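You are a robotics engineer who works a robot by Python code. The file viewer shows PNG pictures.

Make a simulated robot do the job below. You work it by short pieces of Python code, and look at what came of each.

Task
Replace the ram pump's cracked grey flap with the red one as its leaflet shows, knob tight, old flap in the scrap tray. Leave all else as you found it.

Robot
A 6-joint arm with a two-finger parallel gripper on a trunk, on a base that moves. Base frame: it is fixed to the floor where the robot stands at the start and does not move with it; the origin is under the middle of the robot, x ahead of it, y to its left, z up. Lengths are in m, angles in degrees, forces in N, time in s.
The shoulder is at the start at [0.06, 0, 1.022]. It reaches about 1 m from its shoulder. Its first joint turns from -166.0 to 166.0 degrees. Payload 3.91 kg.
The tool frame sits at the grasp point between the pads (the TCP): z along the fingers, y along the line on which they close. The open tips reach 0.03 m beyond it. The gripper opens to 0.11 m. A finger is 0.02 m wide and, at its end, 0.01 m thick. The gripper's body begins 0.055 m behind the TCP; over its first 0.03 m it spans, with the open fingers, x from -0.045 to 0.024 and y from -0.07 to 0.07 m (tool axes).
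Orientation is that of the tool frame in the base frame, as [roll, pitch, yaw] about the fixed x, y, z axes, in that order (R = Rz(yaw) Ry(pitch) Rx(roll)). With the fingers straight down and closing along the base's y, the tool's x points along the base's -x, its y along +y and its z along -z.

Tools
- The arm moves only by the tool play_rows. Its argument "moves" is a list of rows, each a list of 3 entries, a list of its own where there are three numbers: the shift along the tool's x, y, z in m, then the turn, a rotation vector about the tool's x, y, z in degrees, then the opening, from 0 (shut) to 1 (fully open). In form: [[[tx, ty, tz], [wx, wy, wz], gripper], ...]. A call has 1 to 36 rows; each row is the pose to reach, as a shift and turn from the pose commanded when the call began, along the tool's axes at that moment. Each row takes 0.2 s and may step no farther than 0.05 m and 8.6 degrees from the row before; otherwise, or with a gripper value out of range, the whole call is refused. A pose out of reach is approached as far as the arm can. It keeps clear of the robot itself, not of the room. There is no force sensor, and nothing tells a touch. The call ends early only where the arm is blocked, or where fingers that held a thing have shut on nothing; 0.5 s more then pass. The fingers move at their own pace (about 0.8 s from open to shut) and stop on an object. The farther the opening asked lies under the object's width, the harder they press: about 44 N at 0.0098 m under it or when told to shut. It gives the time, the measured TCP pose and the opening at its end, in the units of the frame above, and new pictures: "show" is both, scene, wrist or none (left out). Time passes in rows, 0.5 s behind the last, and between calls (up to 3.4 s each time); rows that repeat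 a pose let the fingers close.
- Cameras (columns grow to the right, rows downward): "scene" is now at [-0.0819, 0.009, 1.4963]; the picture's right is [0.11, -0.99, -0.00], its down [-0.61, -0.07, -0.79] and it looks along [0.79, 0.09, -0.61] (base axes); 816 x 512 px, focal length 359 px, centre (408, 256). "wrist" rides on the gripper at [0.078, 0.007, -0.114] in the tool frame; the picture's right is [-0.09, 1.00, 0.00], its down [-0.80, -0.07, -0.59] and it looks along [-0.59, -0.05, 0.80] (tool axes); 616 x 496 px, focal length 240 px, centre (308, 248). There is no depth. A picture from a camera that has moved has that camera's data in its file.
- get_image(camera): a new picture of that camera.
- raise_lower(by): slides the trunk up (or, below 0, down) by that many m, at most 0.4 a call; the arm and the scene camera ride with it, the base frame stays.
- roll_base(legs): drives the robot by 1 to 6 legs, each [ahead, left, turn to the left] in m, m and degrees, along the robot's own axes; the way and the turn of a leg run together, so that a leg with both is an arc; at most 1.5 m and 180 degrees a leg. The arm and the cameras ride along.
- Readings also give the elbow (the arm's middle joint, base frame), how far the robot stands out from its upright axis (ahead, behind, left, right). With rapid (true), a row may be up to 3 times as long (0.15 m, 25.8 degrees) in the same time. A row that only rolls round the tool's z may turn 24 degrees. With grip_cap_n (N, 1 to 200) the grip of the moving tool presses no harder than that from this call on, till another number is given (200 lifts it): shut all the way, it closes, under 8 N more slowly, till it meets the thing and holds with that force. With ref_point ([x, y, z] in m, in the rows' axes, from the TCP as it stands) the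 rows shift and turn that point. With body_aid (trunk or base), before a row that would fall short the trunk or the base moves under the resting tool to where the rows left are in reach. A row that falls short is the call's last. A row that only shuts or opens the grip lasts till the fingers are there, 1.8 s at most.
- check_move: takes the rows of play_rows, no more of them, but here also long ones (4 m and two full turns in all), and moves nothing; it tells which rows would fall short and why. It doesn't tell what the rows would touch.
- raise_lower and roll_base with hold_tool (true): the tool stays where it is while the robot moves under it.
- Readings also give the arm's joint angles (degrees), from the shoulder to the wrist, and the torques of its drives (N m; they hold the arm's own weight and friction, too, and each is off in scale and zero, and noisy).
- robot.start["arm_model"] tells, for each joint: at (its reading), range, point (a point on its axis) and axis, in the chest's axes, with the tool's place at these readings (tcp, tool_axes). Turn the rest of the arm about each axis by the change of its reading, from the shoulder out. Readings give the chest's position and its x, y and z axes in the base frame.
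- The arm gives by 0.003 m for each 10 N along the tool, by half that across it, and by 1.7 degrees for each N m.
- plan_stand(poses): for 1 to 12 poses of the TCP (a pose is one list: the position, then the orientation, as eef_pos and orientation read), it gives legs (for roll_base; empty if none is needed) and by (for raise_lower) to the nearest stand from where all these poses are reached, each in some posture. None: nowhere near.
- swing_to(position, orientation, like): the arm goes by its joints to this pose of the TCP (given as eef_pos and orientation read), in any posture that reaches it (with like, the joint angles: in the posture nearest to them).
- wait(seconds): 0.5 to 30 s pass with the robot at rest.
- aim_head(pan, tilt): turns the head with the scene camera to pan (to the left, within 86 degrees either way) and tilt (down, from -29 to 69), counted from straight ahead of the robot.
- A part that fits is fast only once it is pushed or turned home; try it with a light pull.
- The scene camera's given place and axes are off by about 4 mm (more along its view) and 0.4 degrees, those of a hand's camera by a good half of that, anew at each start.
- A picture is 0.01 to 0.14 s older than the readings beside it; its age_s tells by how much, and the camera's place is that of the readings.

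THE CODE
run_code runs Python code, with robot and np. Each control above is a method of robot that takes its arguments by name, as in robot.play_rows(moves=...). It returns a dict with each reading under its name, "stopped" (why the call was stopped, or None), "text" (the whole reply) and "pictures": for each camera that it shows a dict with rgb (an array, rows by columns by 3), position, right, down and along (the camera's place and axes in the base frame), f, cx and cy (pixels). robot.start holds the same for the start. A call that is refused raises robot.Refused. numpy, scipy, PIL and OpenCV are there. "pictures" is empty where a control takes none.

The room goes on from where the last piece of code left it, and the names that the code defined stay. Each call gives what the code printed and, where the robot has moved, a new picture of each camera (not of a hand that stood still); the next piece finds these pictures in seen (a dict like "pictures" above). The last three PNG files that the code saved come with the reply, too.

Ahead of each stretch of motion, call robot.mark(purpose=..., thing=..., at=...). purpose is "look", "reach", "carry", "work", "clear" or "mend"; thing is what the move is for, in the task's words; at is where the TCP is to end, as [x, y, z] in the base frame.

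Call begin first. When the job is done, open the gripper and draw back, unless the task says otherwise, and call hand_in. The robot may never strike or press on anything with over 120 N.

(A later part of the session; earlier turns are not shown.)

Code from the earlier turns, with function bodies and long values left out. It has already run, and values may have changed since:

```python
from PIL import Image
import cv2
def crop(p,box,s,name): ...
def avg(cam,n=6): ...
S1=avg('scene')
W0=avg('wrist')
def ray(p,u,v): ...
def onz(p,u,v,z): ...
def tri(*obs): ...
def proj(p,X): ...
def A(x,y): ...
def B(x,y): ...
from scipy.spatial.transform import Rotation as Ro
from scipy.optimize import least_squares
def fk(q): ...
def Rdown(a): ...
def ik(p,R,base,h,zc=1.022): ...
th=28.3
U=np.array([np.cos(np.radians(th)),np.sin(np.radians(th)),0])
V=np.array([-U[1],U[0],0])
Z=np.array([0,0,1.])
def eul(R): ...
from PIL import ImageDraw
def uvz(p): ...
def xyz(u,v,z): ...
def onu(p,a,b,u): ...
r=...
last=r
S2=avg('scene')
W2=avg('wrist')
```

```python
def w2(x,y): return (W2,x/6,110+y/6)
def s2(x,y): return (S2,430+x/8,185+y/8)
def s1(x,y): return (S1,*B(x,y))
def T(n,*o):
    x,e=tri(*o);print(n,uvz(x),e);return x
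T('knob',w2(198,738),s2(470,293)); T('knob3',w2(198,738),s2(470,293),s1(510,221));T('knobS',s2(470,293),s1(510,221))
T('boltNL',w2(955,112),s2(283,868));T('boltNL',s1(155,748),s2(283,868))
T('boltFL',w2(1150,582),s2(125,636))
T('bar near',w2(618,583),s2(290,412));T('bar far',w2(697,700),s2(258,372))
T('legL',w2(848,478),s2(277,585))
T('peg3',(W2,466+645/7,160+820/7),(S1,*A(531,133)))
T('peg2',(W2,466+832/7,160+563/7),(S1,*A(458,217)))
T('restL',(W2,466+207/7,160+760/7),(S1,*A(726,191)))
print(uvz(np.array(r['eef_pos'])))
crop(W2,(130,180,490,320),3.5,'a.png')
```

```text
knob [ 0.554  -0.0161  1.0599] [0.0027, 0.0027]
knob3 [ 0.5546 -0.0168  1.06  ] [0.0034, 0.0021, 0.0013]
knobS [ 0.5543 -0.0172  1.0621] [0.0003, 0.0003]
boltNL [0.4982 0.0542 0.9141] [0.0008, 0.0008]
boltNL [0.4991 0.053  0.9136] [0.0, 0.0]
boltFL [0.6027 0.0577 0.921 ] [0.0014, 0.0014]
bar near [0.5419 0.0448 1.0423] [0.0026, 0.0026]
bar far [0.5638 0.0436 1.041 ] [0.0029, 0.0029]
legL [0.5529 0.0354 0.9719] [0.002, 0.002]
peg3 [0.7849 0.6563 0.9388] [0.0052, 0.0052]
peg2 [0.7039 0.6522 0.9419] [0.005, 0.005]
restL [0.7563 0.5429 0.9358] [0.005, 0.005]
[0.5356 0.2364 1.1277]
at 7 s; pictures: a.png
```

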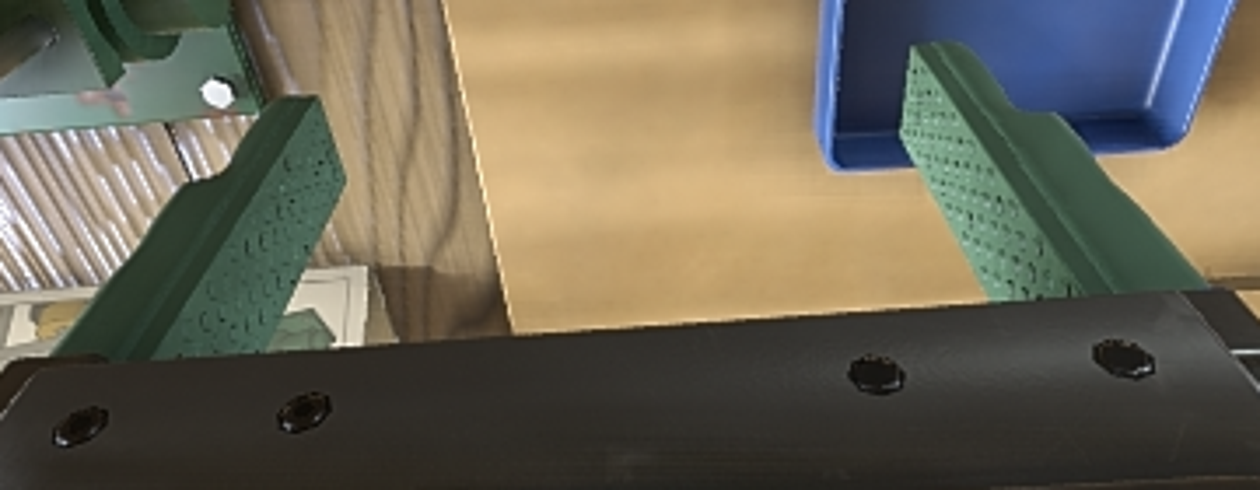

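```python
def meas(r): return np.array(r['eef_pos'],float),Ro.from_euler('xyz',r['orientation'],degrees=True).as_matrix()
CP,CR=meas(last)
views={}
def snap(name,n=4):
    w=avg('wrist',n);w['tp'],w['tR']=meas(last);w['cp'],w['cR']=CP.copy(),CR.copy();w['q']=last['joint angles'];views[name]=w;return w
W2=snap('W2')
def yaw(R): return (np.degrees(np.arctan2(R[1,0],R[0,0]))-th+40)%360-40
G=1.0
log=[]
def rows_of(poses):
    return [[(CR.T@(p-CP)).tolist(),Ro.from_matrix(CR.T@R).as_rotvec(degrees=True).tolist(),float(g)] for p,R,g in poses]
def play(poses,quiet=False,**kw):
    global CP,CR,G,last
    r=robot.play_rows(moves=rows_of(poses),**kw);last=r
    CP,CR,G=poses[-1][0].copy(),poses[-1][1].copy(),poses[-1][2]
    p,R=meas(r);log.append((CP.copy(),CR.copy(),r))
    if r['stopped']: print('STOPPED',r['text'])
    if not quiet: print('t',r['t'],'uvz',uvz(p),'yaw %.1f'%yaw(R),'err mm',(uvz(p-CP)*1000).round(1),'rot',uvz(Ro.from_matrix(R@CR.T).as_rotvec(degrees=True)).round(2),'w',r['gripper_width'],'J7',r['joint angles'][6],'tq',r['joint torques'])
    return r
def RD(a): return Rdown(th+a)
def path(wps,a=None,g=None,vmax=0.045,acc=0.02,rad=0.03,vend=None,wmax=8.2,R1=None,turn=(0,1),gr=(0,1)):
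    """rounded polyline through wps (uvz) from the commanded pose; turn and opening change on the way"""
    Ps=[CP]+[xyz(*w) for w in wps];pl=[Ps[0]]
    for i in range(1,len(Ps)-1):
        d0=Ps[i]-Ps[i-1];d1=Ps[i+1]-Ps[i];l0=np.linalg.norm(d0);l1=np.linalg.norm(d1)
        r0=min(rad,l0*.5);r1=min(rad,l1*.5);a0=Ps[i]-d0/l0*r0;a1=Ps[i]+d1/l1*r1
        pl+=[(1-t)**2*a0+2*t*(1-t)*Ps[i]+t*t*a1 for t in np.linspace(0,1,12)]
    pl.append(Ps[-1]);pl=np.array(pl);s=np.r_[0,np.cumsum(np.linalg.norm(np.diff(pl,axis=0),axis=1)+1e-9)];L=s[-1]
    if R1 is None: R1=CR if a is None else RD(a)
    rv=Ro.from_matrix(CR.T@R1).as_rotvec(degrees=True);ang=np.linalg.norm(rv)
    vm=min(vmax/L,wmax*(turn[1]-turn[0])/max(ang,1e-6));ac=min(acc/L,vm*.6)
    for n in range(1,200):
        k=np.arange(n);st=np.minimum(vm,ac*(np.minimum(k,n-1-k)+.7))
        if st.sum()>=1: break
    f=np.cumsum(st)/st.sum();g=G if g is None else g
    cl=lambda x,t:float(np.clip((x-t[0])/(t[1]-t[0]),0,1))
    return [(np.array([np.interp(x*L,s,pl[:,j]) for j in range(3)]),CR@Ro.from_rotvec(rv*cl(x,turn),degrees=True).as_matrix(),G+(g-G)*cl(x,gr)) for x in f]
p,R=meas(last)
print(R.T@(W2['position']-p),[R.T@W2[k] for k in('right','down','along')])
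for X in [(.01,-.055,.03),(-.01,-.055,.03),(.01,.055,.03),(-.01,.055,.03)]: print(proj(W2,p+R@np.array(X)))
robot.mark(purpose="reach",thing="knob",at=xyz(.553,-.016,1.078).tolist())
play(path([(.545,.10,1.13)],a=125,g=.9))
W3=snap('W3')
play(path([(.552,.015,1.125)],a=55,g=.75))
W4=snap('W4')
Image.fromarray(W3['rgb']).resize((1232,992),Image.BICUBIC).save('a.png')
Image.fromarray(W4['rgb']).resize((1232,992),Image.BICUBIC).save('b.png')
```

```text
[ 0.0781  0.0068 -0.1132] [array([-0.0883,  0.9961, -0.0019]), array([-0.8017, -0.0721, -0.5934]), array([-0.5912, -0.051 ,  0.805 ])]
[223.7121 208.9289]
[232.0397 234.1787]
[392.1967 195.0835]
[388.7257 222.1848]
t 9.3 uvz [0.5439 0.099  1.1299] yaw 125.1 err mm [-1.1 -1.  -0.1] rot [-0.03  0.22  0.1 ] w 0.098 J7 25.4 tq [0.52, -19.2, 0.32, -8.88, -1.08, -0.13, 0.32]
t 12.1 uvz [0.5512 0.0143 1.1255] yaw 54.9 err mm [-0.8 -0.7  0.5] rot [ 0.14  0.02 -0.1 ] w 0.0821 J7 88.4 tq [0.85, -22.72, 0.71, -9.45, -1.11, -0.08, 0.3]
at 12 s; pictures: scene, wrist, a.png, b.png
```

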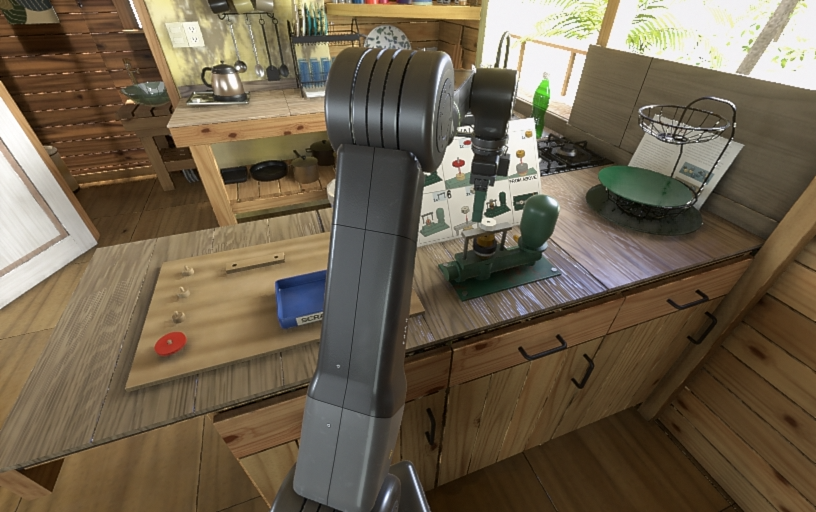

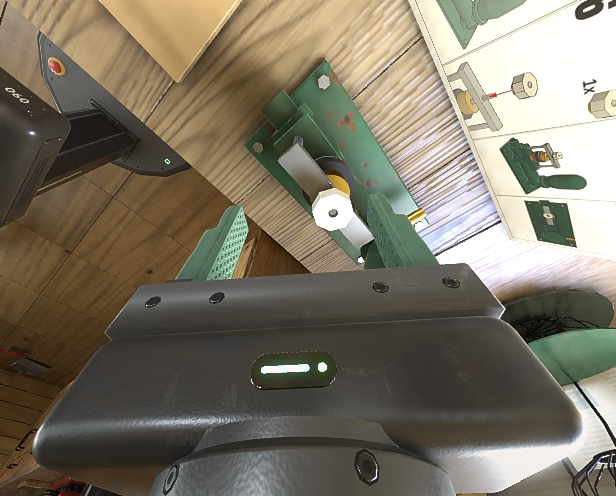

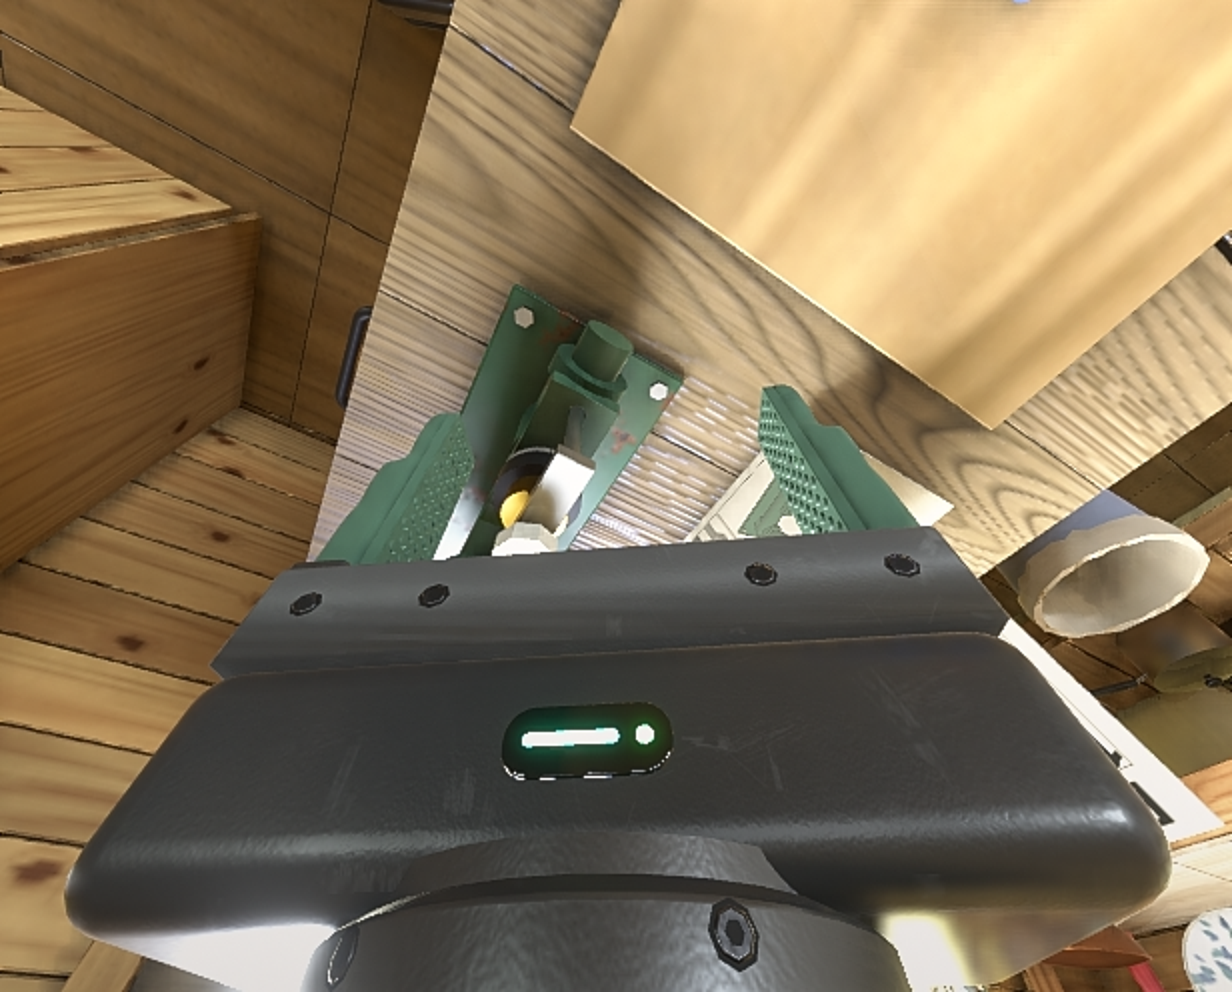

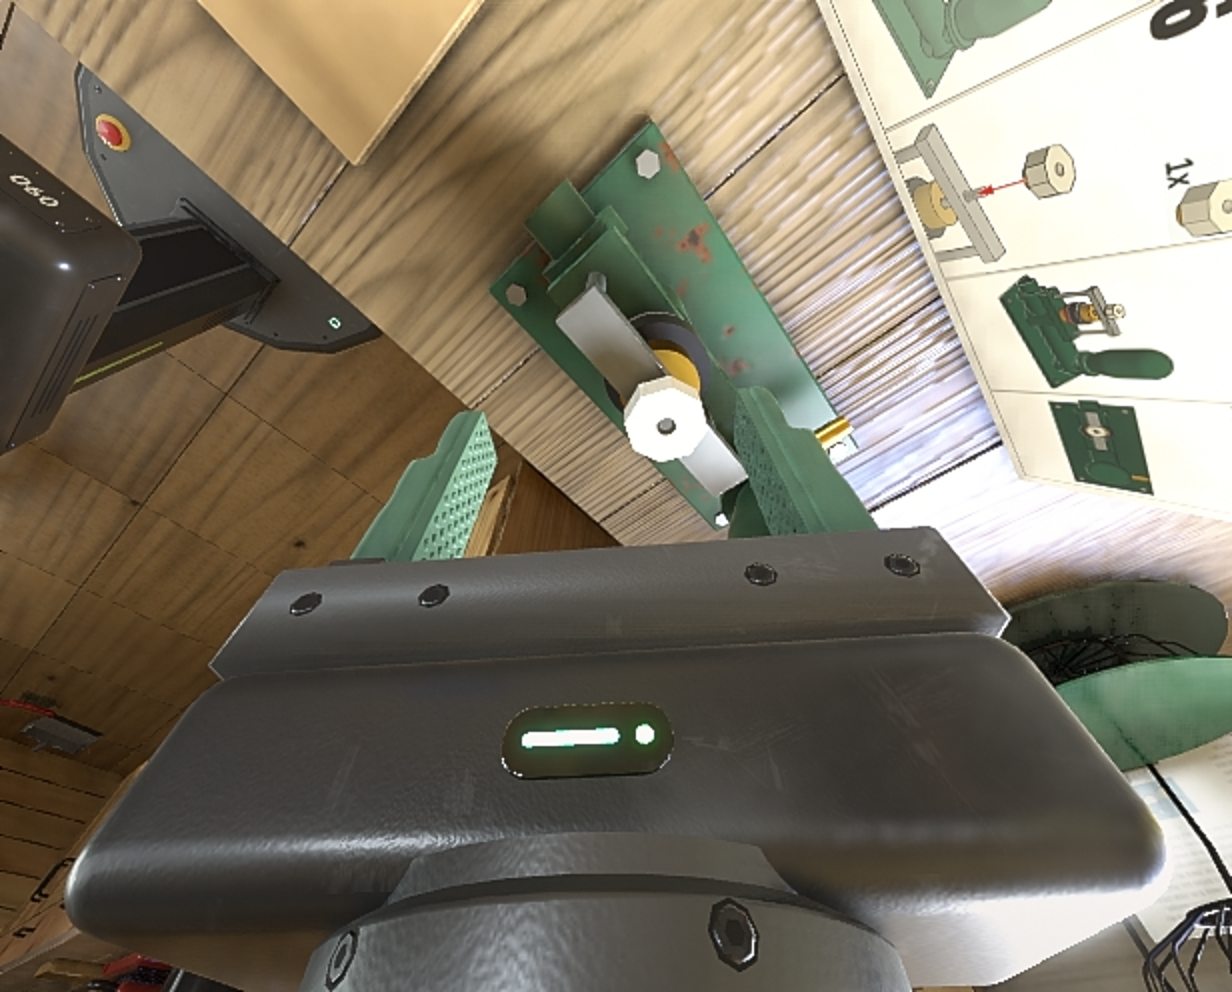

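```python
def ortho(p,u0,v0,z,half=.04,n=800,grid=.01,name=None):
    g=(np.arange(n)+.5)/n*2*half-half
    vv,uu=np.meshgrid(v0-g,u0-g)   # up=+u, left=+v
    X=uu[...,None]*U+vv[...,None]*V+z*Z
    m=(proj(p,X)-.5).astype(np.float32)
    im=Image.fromarray(cv2.remap(p['rgb'],m[...,0],m[...,1],cv2.INTER_CUBIC))
    if grid:
        d=ImageDraw.Draw(im);k=int(half/grid)
        for i in range(-k,k+1):
            for j in range(-k,k+1):
                x=n/2+i*grid/half*n/2;y=n/2+j*grid/half*n/2;s=10 if i==j==0 else 3
                d.line([x-s,y,x+s,y],fill=(0,255,255));d.line([x,y-s,x,y+s],fill=(0,255,255))
    if name: im.save(name)
    return im
def side(ims,name):
    W=Image.new('RGB',(sum(i.width for i in ims),max(i.height for i in ims)));x=0
    for i in ims: W.paste(i,(x,0));x+=i.width
    W.save(name)
k=T('knob',w2(198,738),(W4,333.3,213))
ortho(W4,.553,-.016,1.06,name='a.png')
crop(W4,(230,50,430,270),5,'b.png')
Image.fromarray(W4['rgb']).crop((420,0,616,260)).resize((196*5,260*5),Image.BICUBIC).rotate(90,expand=True).save('c.png')
```

```text
knob [ 0.5538 -0.0149  1.057 ] [0.0006, 0.0006]
at 12 s; pictures: a.png, b.png, c.png
```

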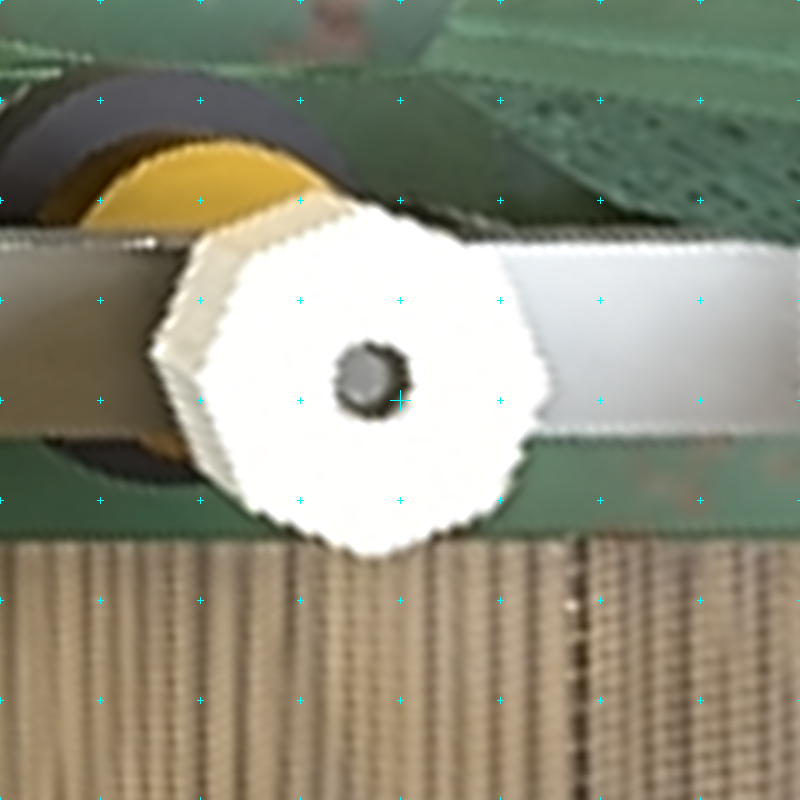

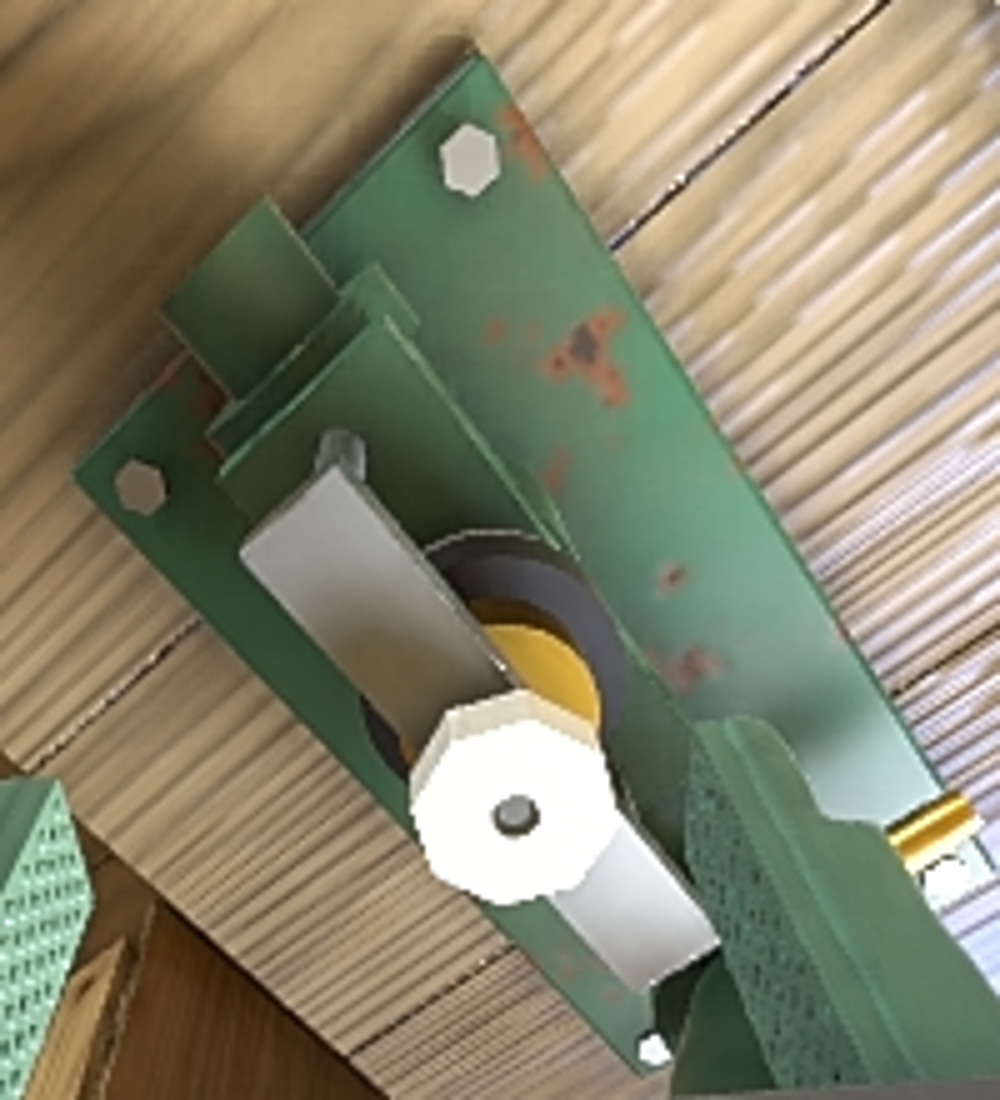

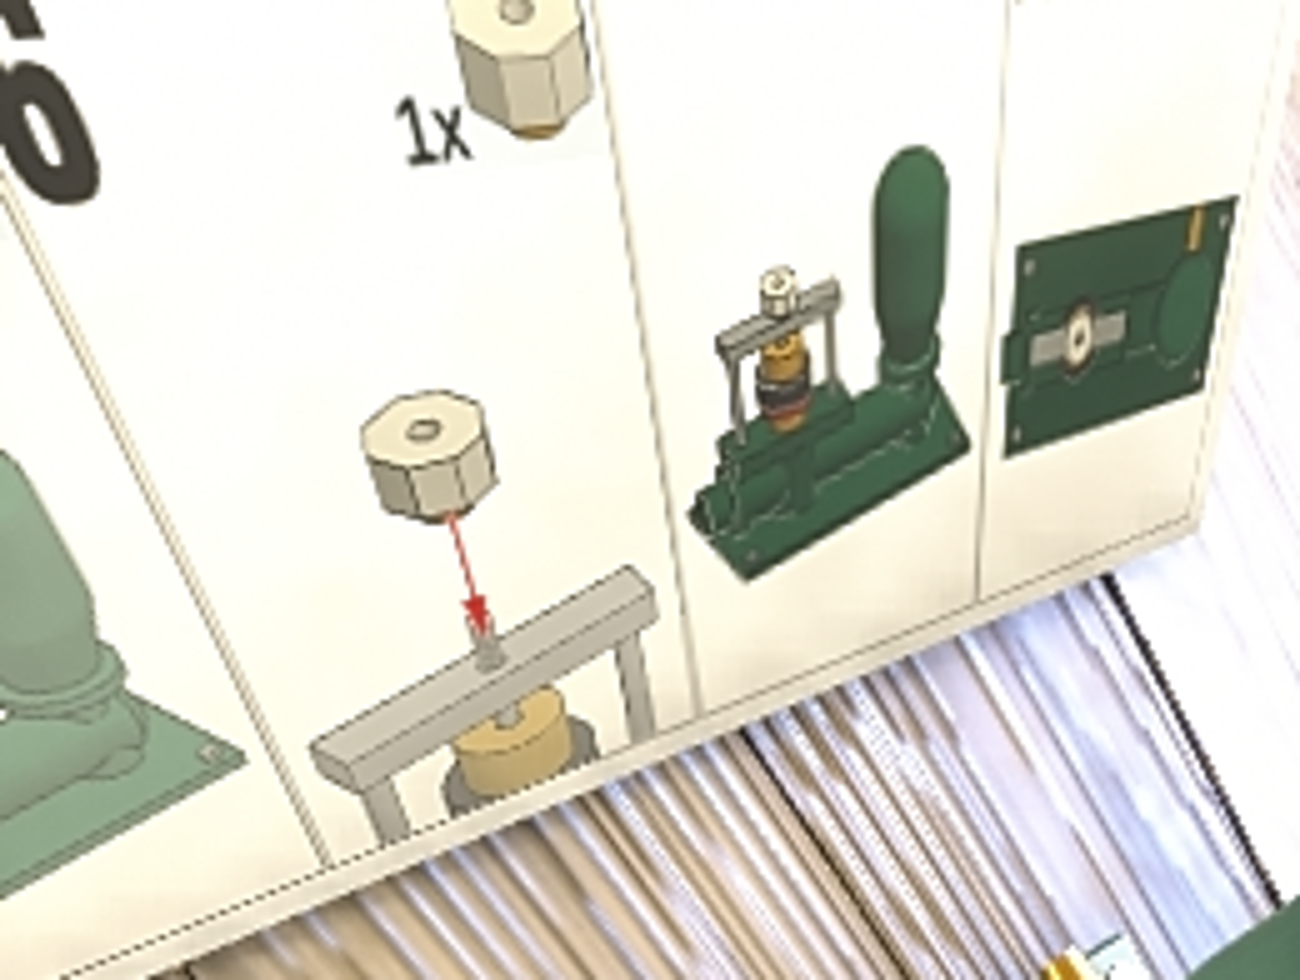

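```python
ps=path([(.553,-.015,1.108)],a=-22.5,g=.55)
print(robot.check_move(moves=rows_of(ps))['text'])
play(ps)
W5=snap('W5')
crop(W5,(170,80,490,290),4,'a.png')
crop(W3,(230,120,370,290),6,'b.png')
for n,w in views.items():
    R=w['tR'];print(n,R.T@(w['position']-w['tp']),[R.T@w[k] for k in('right','down','along')])
for i in range(3):
    p=robot.get_image(camera='wrist');print(p.keys(),p['pictures']['wrist']['position'])
```

```text
every row is in reach
t 14.6 uvz [ 0.5518 -0.0158  1.108 ] yaw -22.8 err mm [-1.2 -0.8  0. ] rot [-0.02  0.22 -0.3 ] w 0.0612 J7 164.2 tq [0.15, -22.74, 1.2, -8.75, -1.22, -0.24, 0.26]
W2 [ 0.0781  0.0068 -0.1132] [array([-0.0883,  0.9961, -0.0019]), array([-0.8017, -0.0721, -0.5934]), array([-0.5912, -0.051 ,  0.805 ])]
W3 [ 0.0779  0.0073 -0.1138] [array([-0.0911,  0.9958, -0.0003]), array([-0.8023, -0.0736, -0.5923]), array([-0.59  , -0.0536,  0.8057])]
W4 [ 0.0766  0.0066 -0.1136] [array([-0.0875,  0.9962,  0.0017]), array([-0.8023, -0.0694, -0.5929]), array([-0.5904, -0.0532,  0.8053])]
W5 [ 0.0783  0.006  -0.1132] [array([-0.0889,  0.9961,  0.0006]), array([-0.8023, -0.0712, -0.5926]), array([-0.5902, -0.0532,  0.8055])]
dict_keys(['stopped', 'text', 'taken', 'pictures']) [0.5722 0.2495 1.2209]
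dict_keys(['stopped', 'text', 'taken', 'pictures']) [0.5722 0.2495 1.2209]
dict_keys(['stopped', 'text', 'taken', 'pictures']) [0.5722 0.2495 1.2209]
at 15 s; pictures: scene, wrist, a.png, b.png
```

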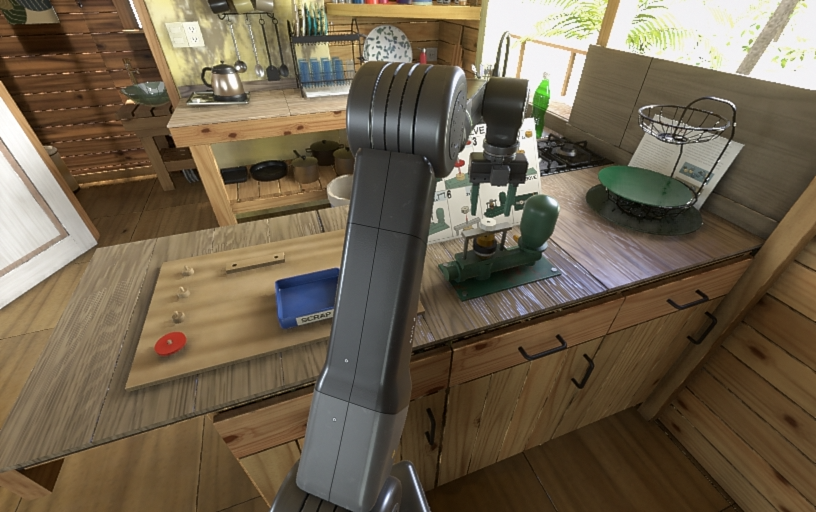

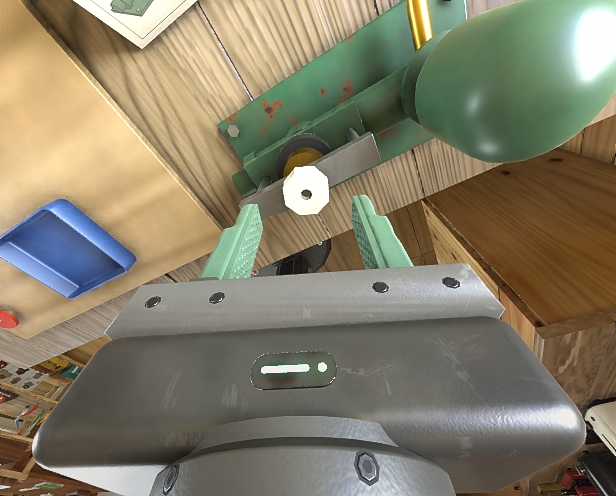

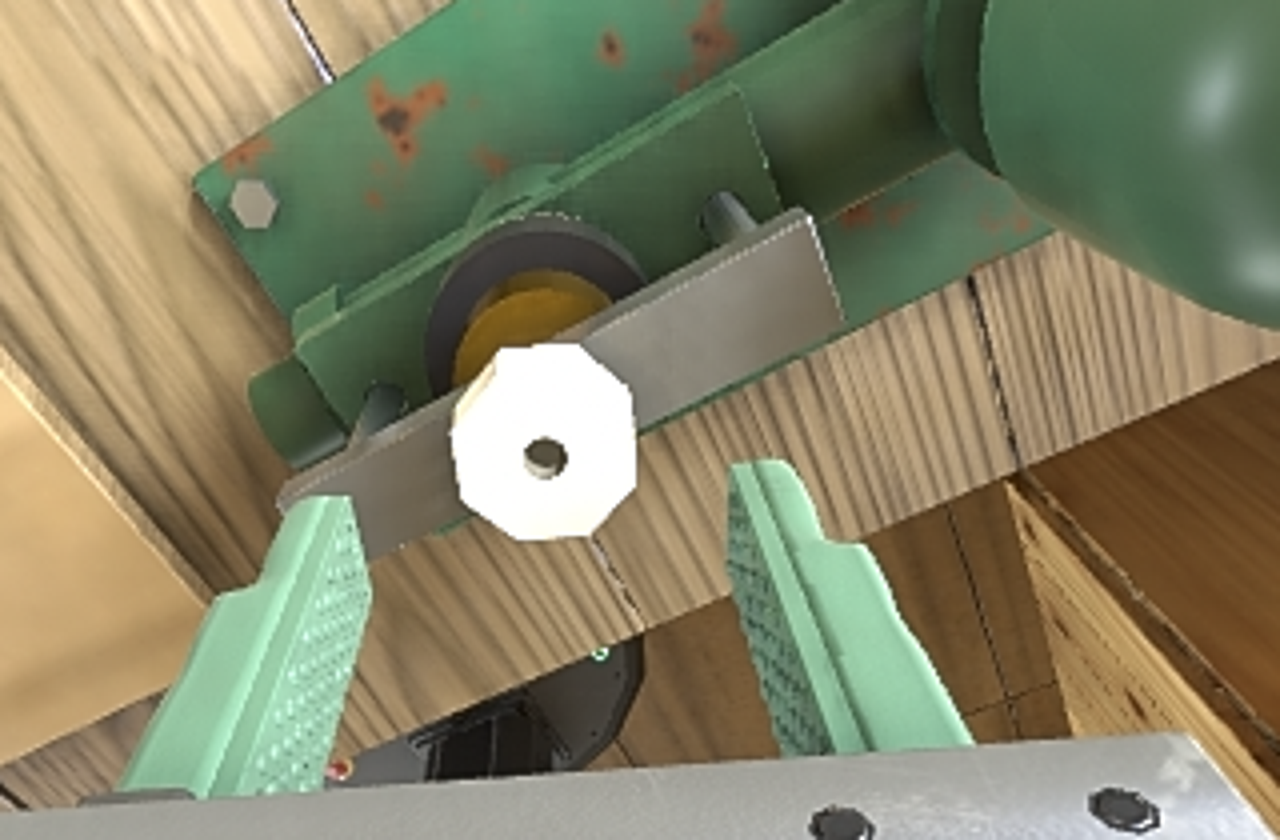

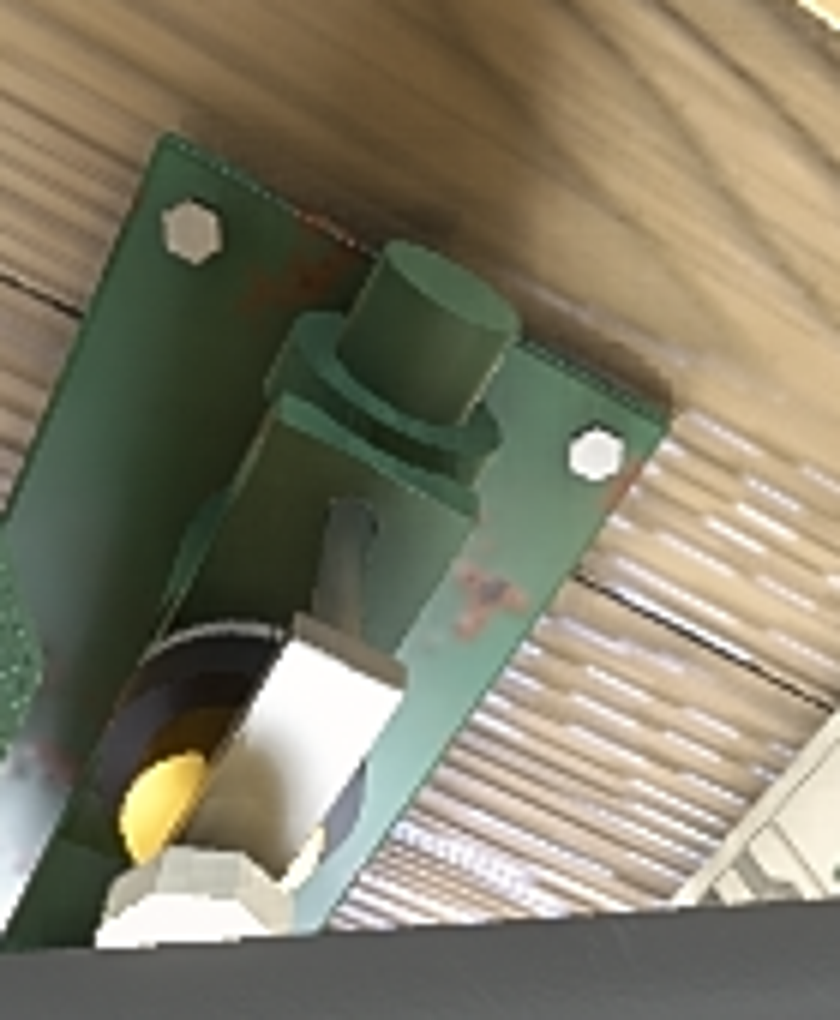

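```python
def tiles(items,name,h=10,s=14,cols=5):
    n=len(items);sz=2*h*s;W=Image.new('RGB',(min(n,cols)*sz,((n-1)//cols+1)*sz))
    for i,(p,u,v,lab) in enumerate(items):
        g=(np.arange(sz)+.5)/s-h;xx,yy=np.meshgrid(u+g-.5,v+g-.5)
        im=Image.fromarray(cv2.remap(p['rgb'],xx.astype(np.float32),yy.astype(np.float32),cv2.INTER_CUBIC));d=ImageDraw.Draw(im);c=sz/2
        for a,b in((5,16),(-16,-5)): d.line([c+a,c,c+b,c],fill=(255,0,255));d.line([c,c+a,c,c+b],fill=(255,0,255))
        d.text((3,3),'%s %.1f %.1f'%(lab,u,v),fill=(255,0,0));W.paste(im,((i%cols)*sz,(i//cols)*sz))
    W.save(name)
c2=lambda x,y:(x/6,110+y/6);c3=lambda x,y:(230+x/6,120+y/6);c4=lambda x,y:(230+x/5,50+y/5);c5=lambda x,y:(170+x/4,80+y/4)
obs={'boltNL':{'W2':c2(955,112),'W3':c3(192,232),'W4':c4(142,487)},
'boltFL':{'W2':c2(1150,582),'W3':c3(595,454),'W4':c4(470,160),'W5':c5(254,204)},
'knob':{'W4':c4(517,815),'W5':c5(545.5,457)},
'barNL':{'W2':c2(618,583),'W3':c3(296,639),'W4':c4(241,556)},
'barFL':{'W2':c2(697,700),'W3':c3(404,688),'W4':c4(336,466),'W5':c5(277,500)},
'rust':{'W3':c3(494,592),'W4':c4(584,345),'W5':c5(395,119)},
'rust2':{'W4':c4(674,576),'W5':c5(612,48)},
'blockFL':{'W2':c2(972,572),'W3':c3(474,522),'W4':c4(384,316),'W5':c5(295,350)},
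'boardNR':{'W2':(240,101),'W3':(285.5,63),'W4':(179,82),'W5':(223,231)},
'leafBL':{'W2':(234,256),'W3':(381,226),'W5':(143,48)}}
fing=[('W2',.1102,1,-1,220.9,207.4),('W2',.1102,-1,-1,228.9,231),('W2',.1102,1,1,390.3,192.9),('W2',.1102,-1,1,387.4,218.6),
('W5',.0612,1,-1,*c5(350,496)),('W5',.0612,-1,-1,*c5(372,598)),('W5',.0612,1,1,*c5(730,463)),('W5',.0612,-1,1,*c5(726,566))]
tiles([(views[v],*uv,n+' '+v) for n in ('barNL','barFL','blockFL','boardNR','leafBL','knob') for v,uv in obs[n].items()],'a.png')
tiles([(views[f[0]],f[4],f[5],f[0]) for f in fing],'b.png',cols=4)
```

```text
at 15 s; pictures: a.png, b.png
```

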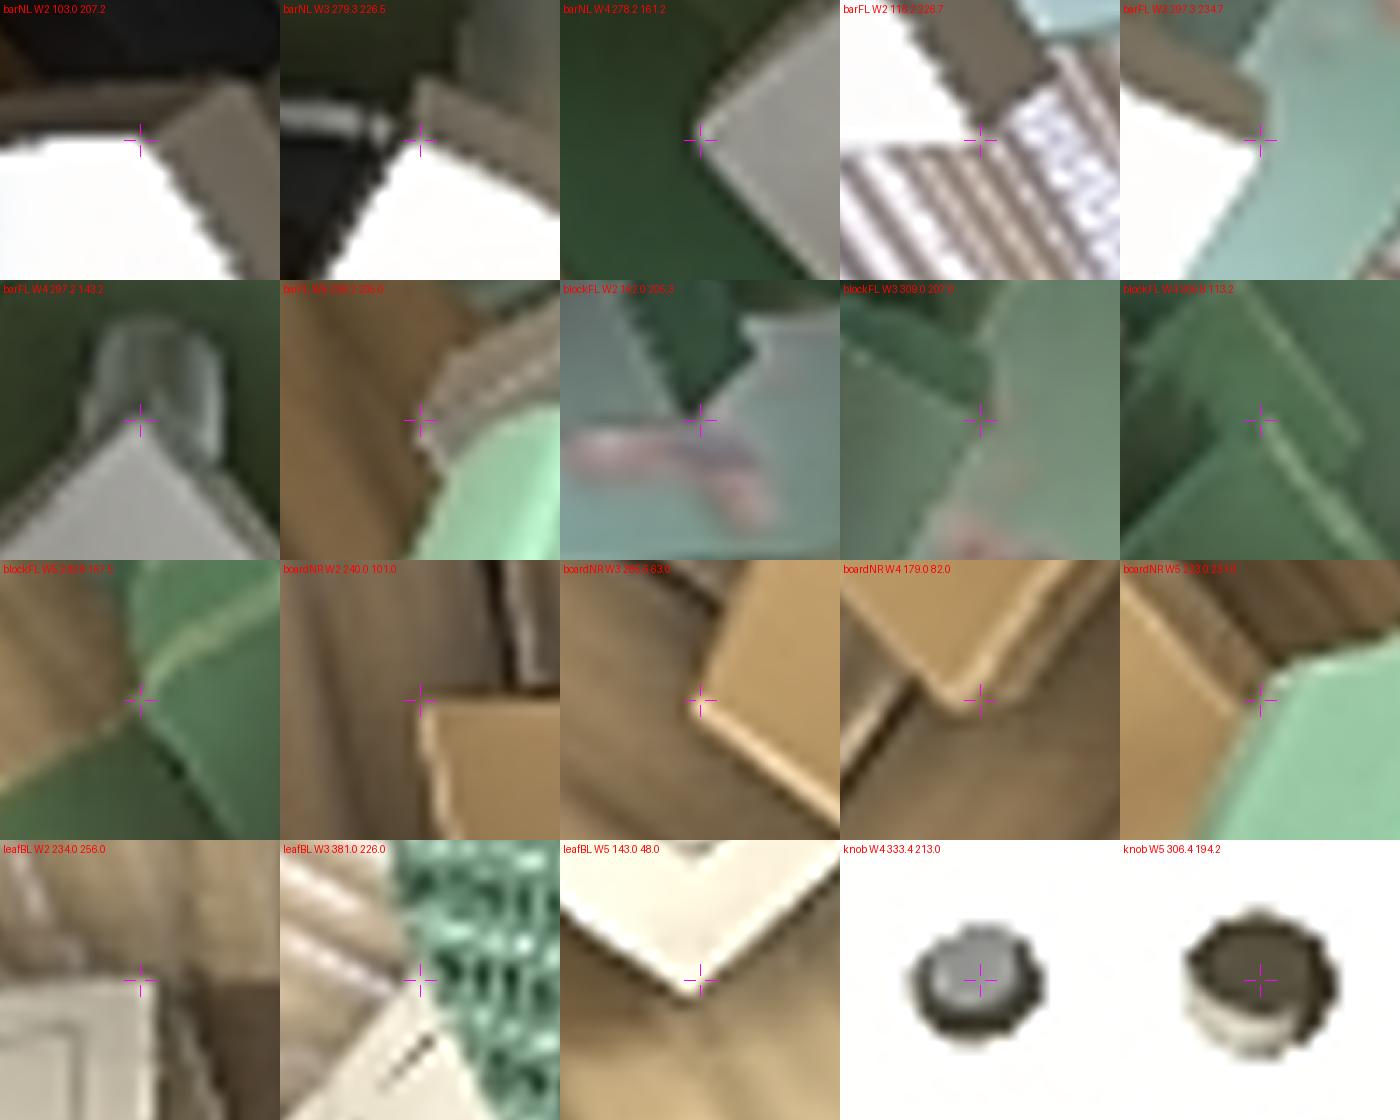

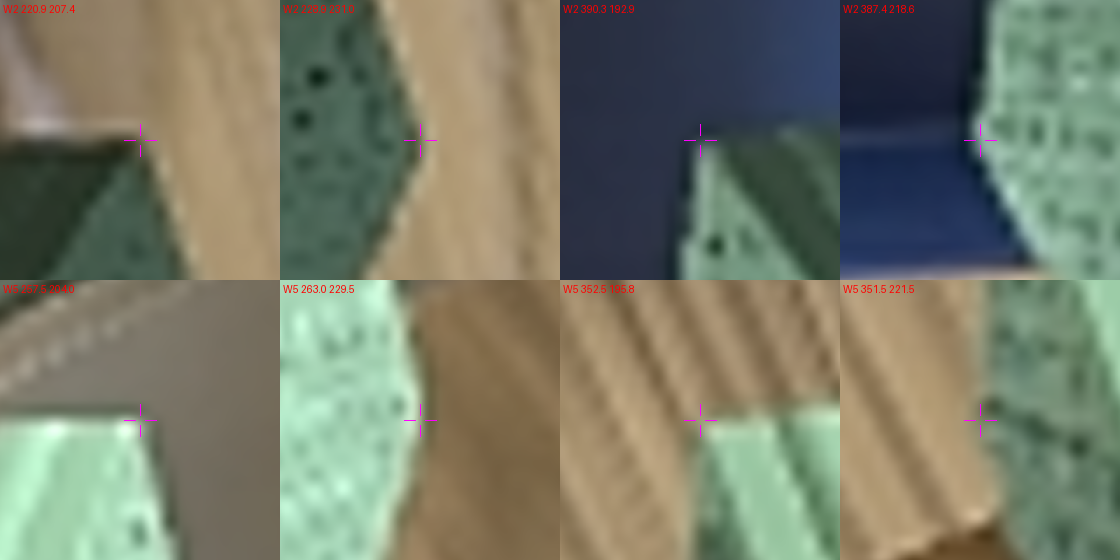

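```python
obs['boardNR']={'W2':(240,101.2),'W3':(285,63.8),'W4':(177.5,83.3)}
obs['leafBL']={'W2':(235,255.9),'W3':(380.5,226),'W5':(142.4,49.3)}
obs['barFL']['W5']=(239.2,206.2);obs['barFL']['W3']=(297.3,235.1);obs['barFL']['W2']=(116.2,226.9);obs['barNL']['W2']=(103.2,206.8)
obs['knob']={'W4':(333.2,213.2),'W5':(306.4,194.5)}
obs['blockFL']['W2']=(161.2,205.7);obs['blockFL']['W5']=(243.9,167.0)
def camR(w): return np.stack([w['right'],w['down'],w['along']],1)
def rv(R): return Ro.from_matrix(R).as_rotvec()
def Rv(v): return Ro.from_rotvec(v).as_matrix()
def BA(show=True,usek=False):
    global HT,HR,PT,OFF,ROFF,FP
    vs=sorted({v for o in obs.values() for v in o});pn=list(obs)
    t0=np.mean([w['tR'].T@(w.get('pos0',w['position'])-w['tp']) for w in views.values()],0)
    R0=Ro.from_matrix([w['tR'].T@w.get('R0',camR(w)) for w in views.values()]).mean().as_matrix()
    for w in views.values(): w.setdefault('pos0',w['position'].copy());w.setdefault('R0',camR(w))
    X0=np.array([tri(*[(views[v],*uv) for v,uv in obs[n].items()])[0] for n in pn])
    def un(x):
        ht=t0+x[:3];hr=R0@Rv(x[3:6]);ps={v:(views[v]['tp']+x[16+6*i:19+6*i],Rv(x[19+6*i:22+6*i])@views[v]['tR']) for i,v in enumerate(vs)}
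        return ht,hr,ps,X0+x[16+6*len(vs):].reshape(-1,3)
    d=np.radians
    def pr(Xt,ht,hr,k):
        c=hr.T@(Xt-ht);m=c[:2]/c[2];return np.array([308,248])+239.7*m*(1+k*(m@m))
    def f(x,parts=False):
        ht,hr,ps,X=un(x);r=[x[:3]/.003,x[3:6]/d(.3),x[6:9]/.003,x[9:12]/d(.5),x[12:15]/np.array([.001,.0007,.002]),[x[15]/(.05 if usek else 1e-5)]];ro={}
        for v in vs:
            w=views[v];p,R=ps[v]
            r+=[(p-w['tp'])/.0004,rv(R@w['tR'].T)/d(.1),(p+R@t0-w['pos0'])/.0004,rv(R@R0@w['R0'].T)/d(.1)]
            if not w.get('nocmd'): r+=[(p-w['cp']-x[6:9])/.0005,(rv(R@w['cR'].T)-x[9:12])/d(.12)]
        for i,n in enumerate(pn):
            for v,uv in obs[n].items():
                p,R=ps[v];e=pr(R.T@(X[i]-p),ht,hr,x[15])-uv;ro[n,v]=e;r.append(e/.4)
        for j,(v,wd,sx,sy,a,b) in enumerate(fing):
            e=pr(np.array([sx*(.01+x[12]),sy*(wd/2+x[13]),.03+x[14]]),ht,hr,x[15])-(a,b);ro['f',j]=e;r.append(e/np.array([.5,.8]))
        return ro if parts else np.concatenate(r)
    s=least_squares(f,np.zeros(16+6*len(vs)+3*len(pn)),x_scale=1e-3,loss='soft_l1',f_scale=1.5);x=s.x
    HT,HR,ps,X=un(x);PT=dict(zip(pn,X));OFF=x[6:9];ROFF=x[9:12];FP=x[12:15];sd=np.sqrt(np.diag(np.linalg.inv(s.jac.T@s.jac)))
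    for v in vs: setcam(views[v],*ps[v])
    if show:
        print('cost',s.cost,'dt mm',x[:3]*1e3,sd[:3]*1e3,'dr',np.degrees(x[3:6]),'off',uvz(OFF)*1e3,uvz(np.degrees(ROFF)),'fing',x[12:15]*1e3,'k',x[15])
        ro=f(x,True);print('rms',np.sqrt(np.mean(np.square(list(ro.values())))),{k:e.round(1).tolist() for k,e in ro.items() if np.abs(e).max()>.8})
        for i,n in enumerate(pn): print(n,uvz(PT[n]),(sd[16+6*len(vs)+3*i:][:3]*1e3).round(1))
def setcam(w,p,R):
    w['p'],w['R']=p,R;w['position']=p+R@HT;M=R@HR;w['right'],w['down'],w['along']=M[:,0],M[:,1],M[:,2]
BA(usek=True);BA()
print(W5['R'].T@(PT['knob']-W5['p']),uvz(W5['p']-W5['cp']))
k=uvz(PT['knob']);side([ortho(views[v],*k,half=.03,n=480) for v in ('W2','W4','W5')],'a.png')
```

```text
cost 153.0526910749755 dt mm [ 0.4368  1.4522 -2.1506] [0.6054 0.4401 1.9612] dr [-0.1111  0.1212  0.2328] off [-0.7319 -0.5445  0.0875] [ 0.0469  0.1184 -0.0723] fing [-0.3266  1.0652  0.8907] k 0.013460219726993244
rms 2.638338710183741 {('blockFL', 'W4'): [-0.0, 0.8], ('leafBL', 'W2'): [-2.8, 0.5], ('leafBL', 'W3'): [14.8, -17.6]}
boltNL [0.5001 0.0528 0.9066] [0.4 0.6 2.5]
boltFL [0.6099 0.0524 0.9064] [0.5 0.5 2.4]
knob [ 0.5551 -0.0177  1.0543] [0.4 0.4 2.1]
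barNL [0.5442 0.0424 1.0347] [0.3 0.5 2. ]
barFL [0.5657 0.0427 1.0352] [0.3 0.4 2. ]
rust [0.6086 0.0036 0.9014] [0.5 0.5 2.6]
rust2 [ 0.5946 -0.0598  0.9021] [0.7 0.7 3.2]
blockFL [0.5789 0.0463 0.9628] [0.4 0.4 2.1]
boardNR [0.4802 0.1605 0.9024] [0.5 0.5 2.5]
leafBL [0.712  0.086  0.9048] [1.  2.1 3.7]
cost 155.1178145408499 dt mm [ 0.0925  1.2594 -1.3753] [0.5635 0.4271 1.8257] dr [-0.1968  0.1722  0.208 ] off [-0.7348 -0.5528  0.089 ] [ 0.0492  0.1188 -0.0679] fing [-0.3674  0.8355  0.5946] k 3.2014428293501246e-08
rms 2.766184084908114 {('leafBL', 'W2'): [-1.9, 0.6], ('leafBL', 'W3'): [16.0, -18.2]}
boltNL [0.5    0.0524 0.9068] [0.4 0.6 2.4]
boltFL [0.6099 0.0525 0.907 ] [0.5 0.5 2.3]
knob [ 0.5551 -0.0176  1.0549] [0.4 0.4 2. ]
barNL [0.5441 0.0421 1.0352] [0.4 0.4 1.9]
barFL [0.5656 0.0425 1.0358] [0.3 0.3 1.9]
rust [0.6086 0.0036 0.9024] [0.5 0.5 2.5]
rust2 [ 0.5947 -0.0598  0.9029] [0.6 0.7 3.1]
blockFL [0.5789 0.0463 0.9634] [0.4 0.4 2.1]
boardNR [0.4802 0.1609 0.9036] [0.5 0.5 2.4]
leafBL [0.7142 0.0871 0.9033] [0.7 1.8 3.5]
[0.0035 0.0008 0.053 ] [-0.0006 -0.0005 -0.0001]
at 15 s; pictures: a.png
```

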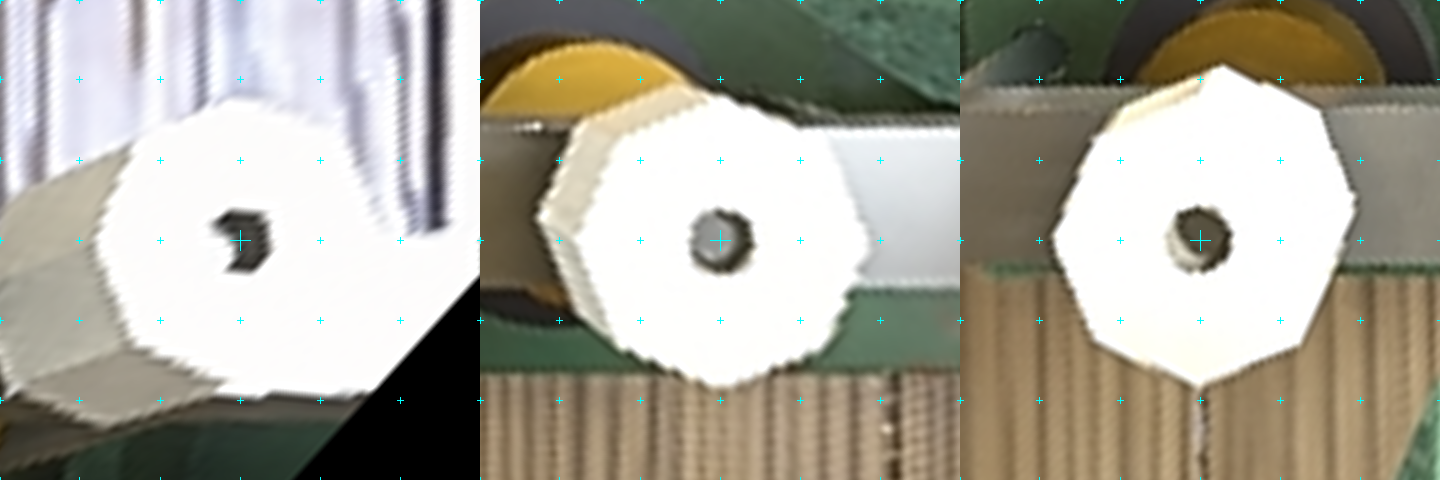

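```python
del obs['leafBL']['W3']
BA()
def rebase(off,roff=np.zeros(3)):
    global CP,CR
    for w in views.values(): w['cp']=CP+off+Rv(roff)@(w['cp']-CP);w['cR']=Rv(roff)@w['cR']
    CP=CP+off;CR=Rv(roff)@CR
rebase(OFF,ROFF)
T0=np.mean([w['tR'].T@(w['pos0']-w['tp']) for w in views.values()],0)
RR0=Ro.from_matrix([w['tR'].T@w['R0'] for w in views.values()]).mean().as_matrix()
def snap(name,n=4,free=True):
    w=avg('wrist',n);w['tp'],w['tR']=meas(last);w['cp'],w['cR']=CP.copy(),CR.copy();w['q']=last['joint angles'];w['w']=last['gripper_width']
    w['pos0']=w['position'].copy();w['R0']=camR(w);w['nocmd']=not free
    Rs=[w['tR'],w['R0']@RR0.T]+([CR] if free else []);R=Ro.from_matrix(Rs).mean().as_matrix()
    p=np.mean([w['tp'],w['pos0']-R@T0]+([CP] if free else []),0)
    setcam(w,p,R);views[name]=w;return w
KU,KV,KZ=uvz(PT['knob'])
print(KU,KV,KZ)
assert abs(KU-.555)<.001 and abs(KV+.0176)<.001 and abs(KZ-1.055)<.002
robot.mark(purpose="reach",thing="knob",at=xyz(KU,KV,1.070).tolist())
play(path([(KU,KV,1.095),(KU,KV,1.070)],a=-22.5,g=.45,vmax=.015,acc=.008))
W6=snap('W6')
play([(CP,CR,0.)],grip_cap_n=44)
W7=snap('W7',free=False)
def zoom(w,box=(228,150,388,280),s=4): return Image.fromarray(w['rgb']).crop(box).resize((int((box[2]-box[0])*s),int((box[3]-box[1])*s)),Image.BICUBIC)
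side([zoom(W6),zoom(W7)],'a.png')
side([ortho(w,KU,KV,KZ,half=.03,n=600) for w in (W6,W7)],'b.png')
```

```text
cost 23.600524298790962 dt mm [-0.1378  1.4018 -1.2311] [0.5424 0.4233 1.8111] dr [-0.1676  0.1199  0.2146] off [-0.744  -0.5595  0.0892] [ 0.0506  0.1168 -0.0687] fing [-0.3882  0.7641  0.5312] k 3.44366827764584e-10
rms 0.24497800076966447 {}
boltNL [0.4999 0.0523 0.9067] [0.4 0.6 2.4]
boltFL [0.6099 0.0525 0.9071] [0.5 0.5 2.3]
knob [ 0.5551 -0.0175  1.0549] [0.4 0.4 1.9]
barNL [0.5441 0.0421 1.0351] [0.3 0.4 1.9]
barFL [0.5656 0.0425 1.0357] [0.3 0.3 1.9]
rust [0.6085 0.0036 0.9026] [0.5 0.5 2.5]
rust2 [ 0.5946 -0.0597  0.903 ] [0.6 0.7 3. ]
blockFL [0.5788 0.0463 0.9634] [0.4 0.4 2. ]
boardNR [0.4802 0.1609 0.9035] [0.5 0.5 2.4]
leafBL [0.7155 0.0893 0.8995] [0.7 0.8 2.4]
0.5550537061775761 -0.017541528026023857 1.05493937093925
t 15.9 uvz [ 0.5557 -0.0171  1.0703] yaw -22.8 err mm [0.7 0.4 0.3] rot [-0.22 -0.02 -0.3 ] w 0.0491 J7 164.0 tq [0.16, -23.94, 0.53, -9.02, -1.1, -0.15, 0.28]
t 17.3 uvz [ 0.555  -0.0167  1.0706] yaw -22.7 err mm [-0.   0.8  0.6] rot [-0.09  0.04 -0.2 ] w 0.0337 J7 163.9 tq [1.62, -23.95, 0.7, -8.15, -1.95, 0.0, 0.42]
at 17 s; pictures: scene, wrist, a.png, b.png
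```

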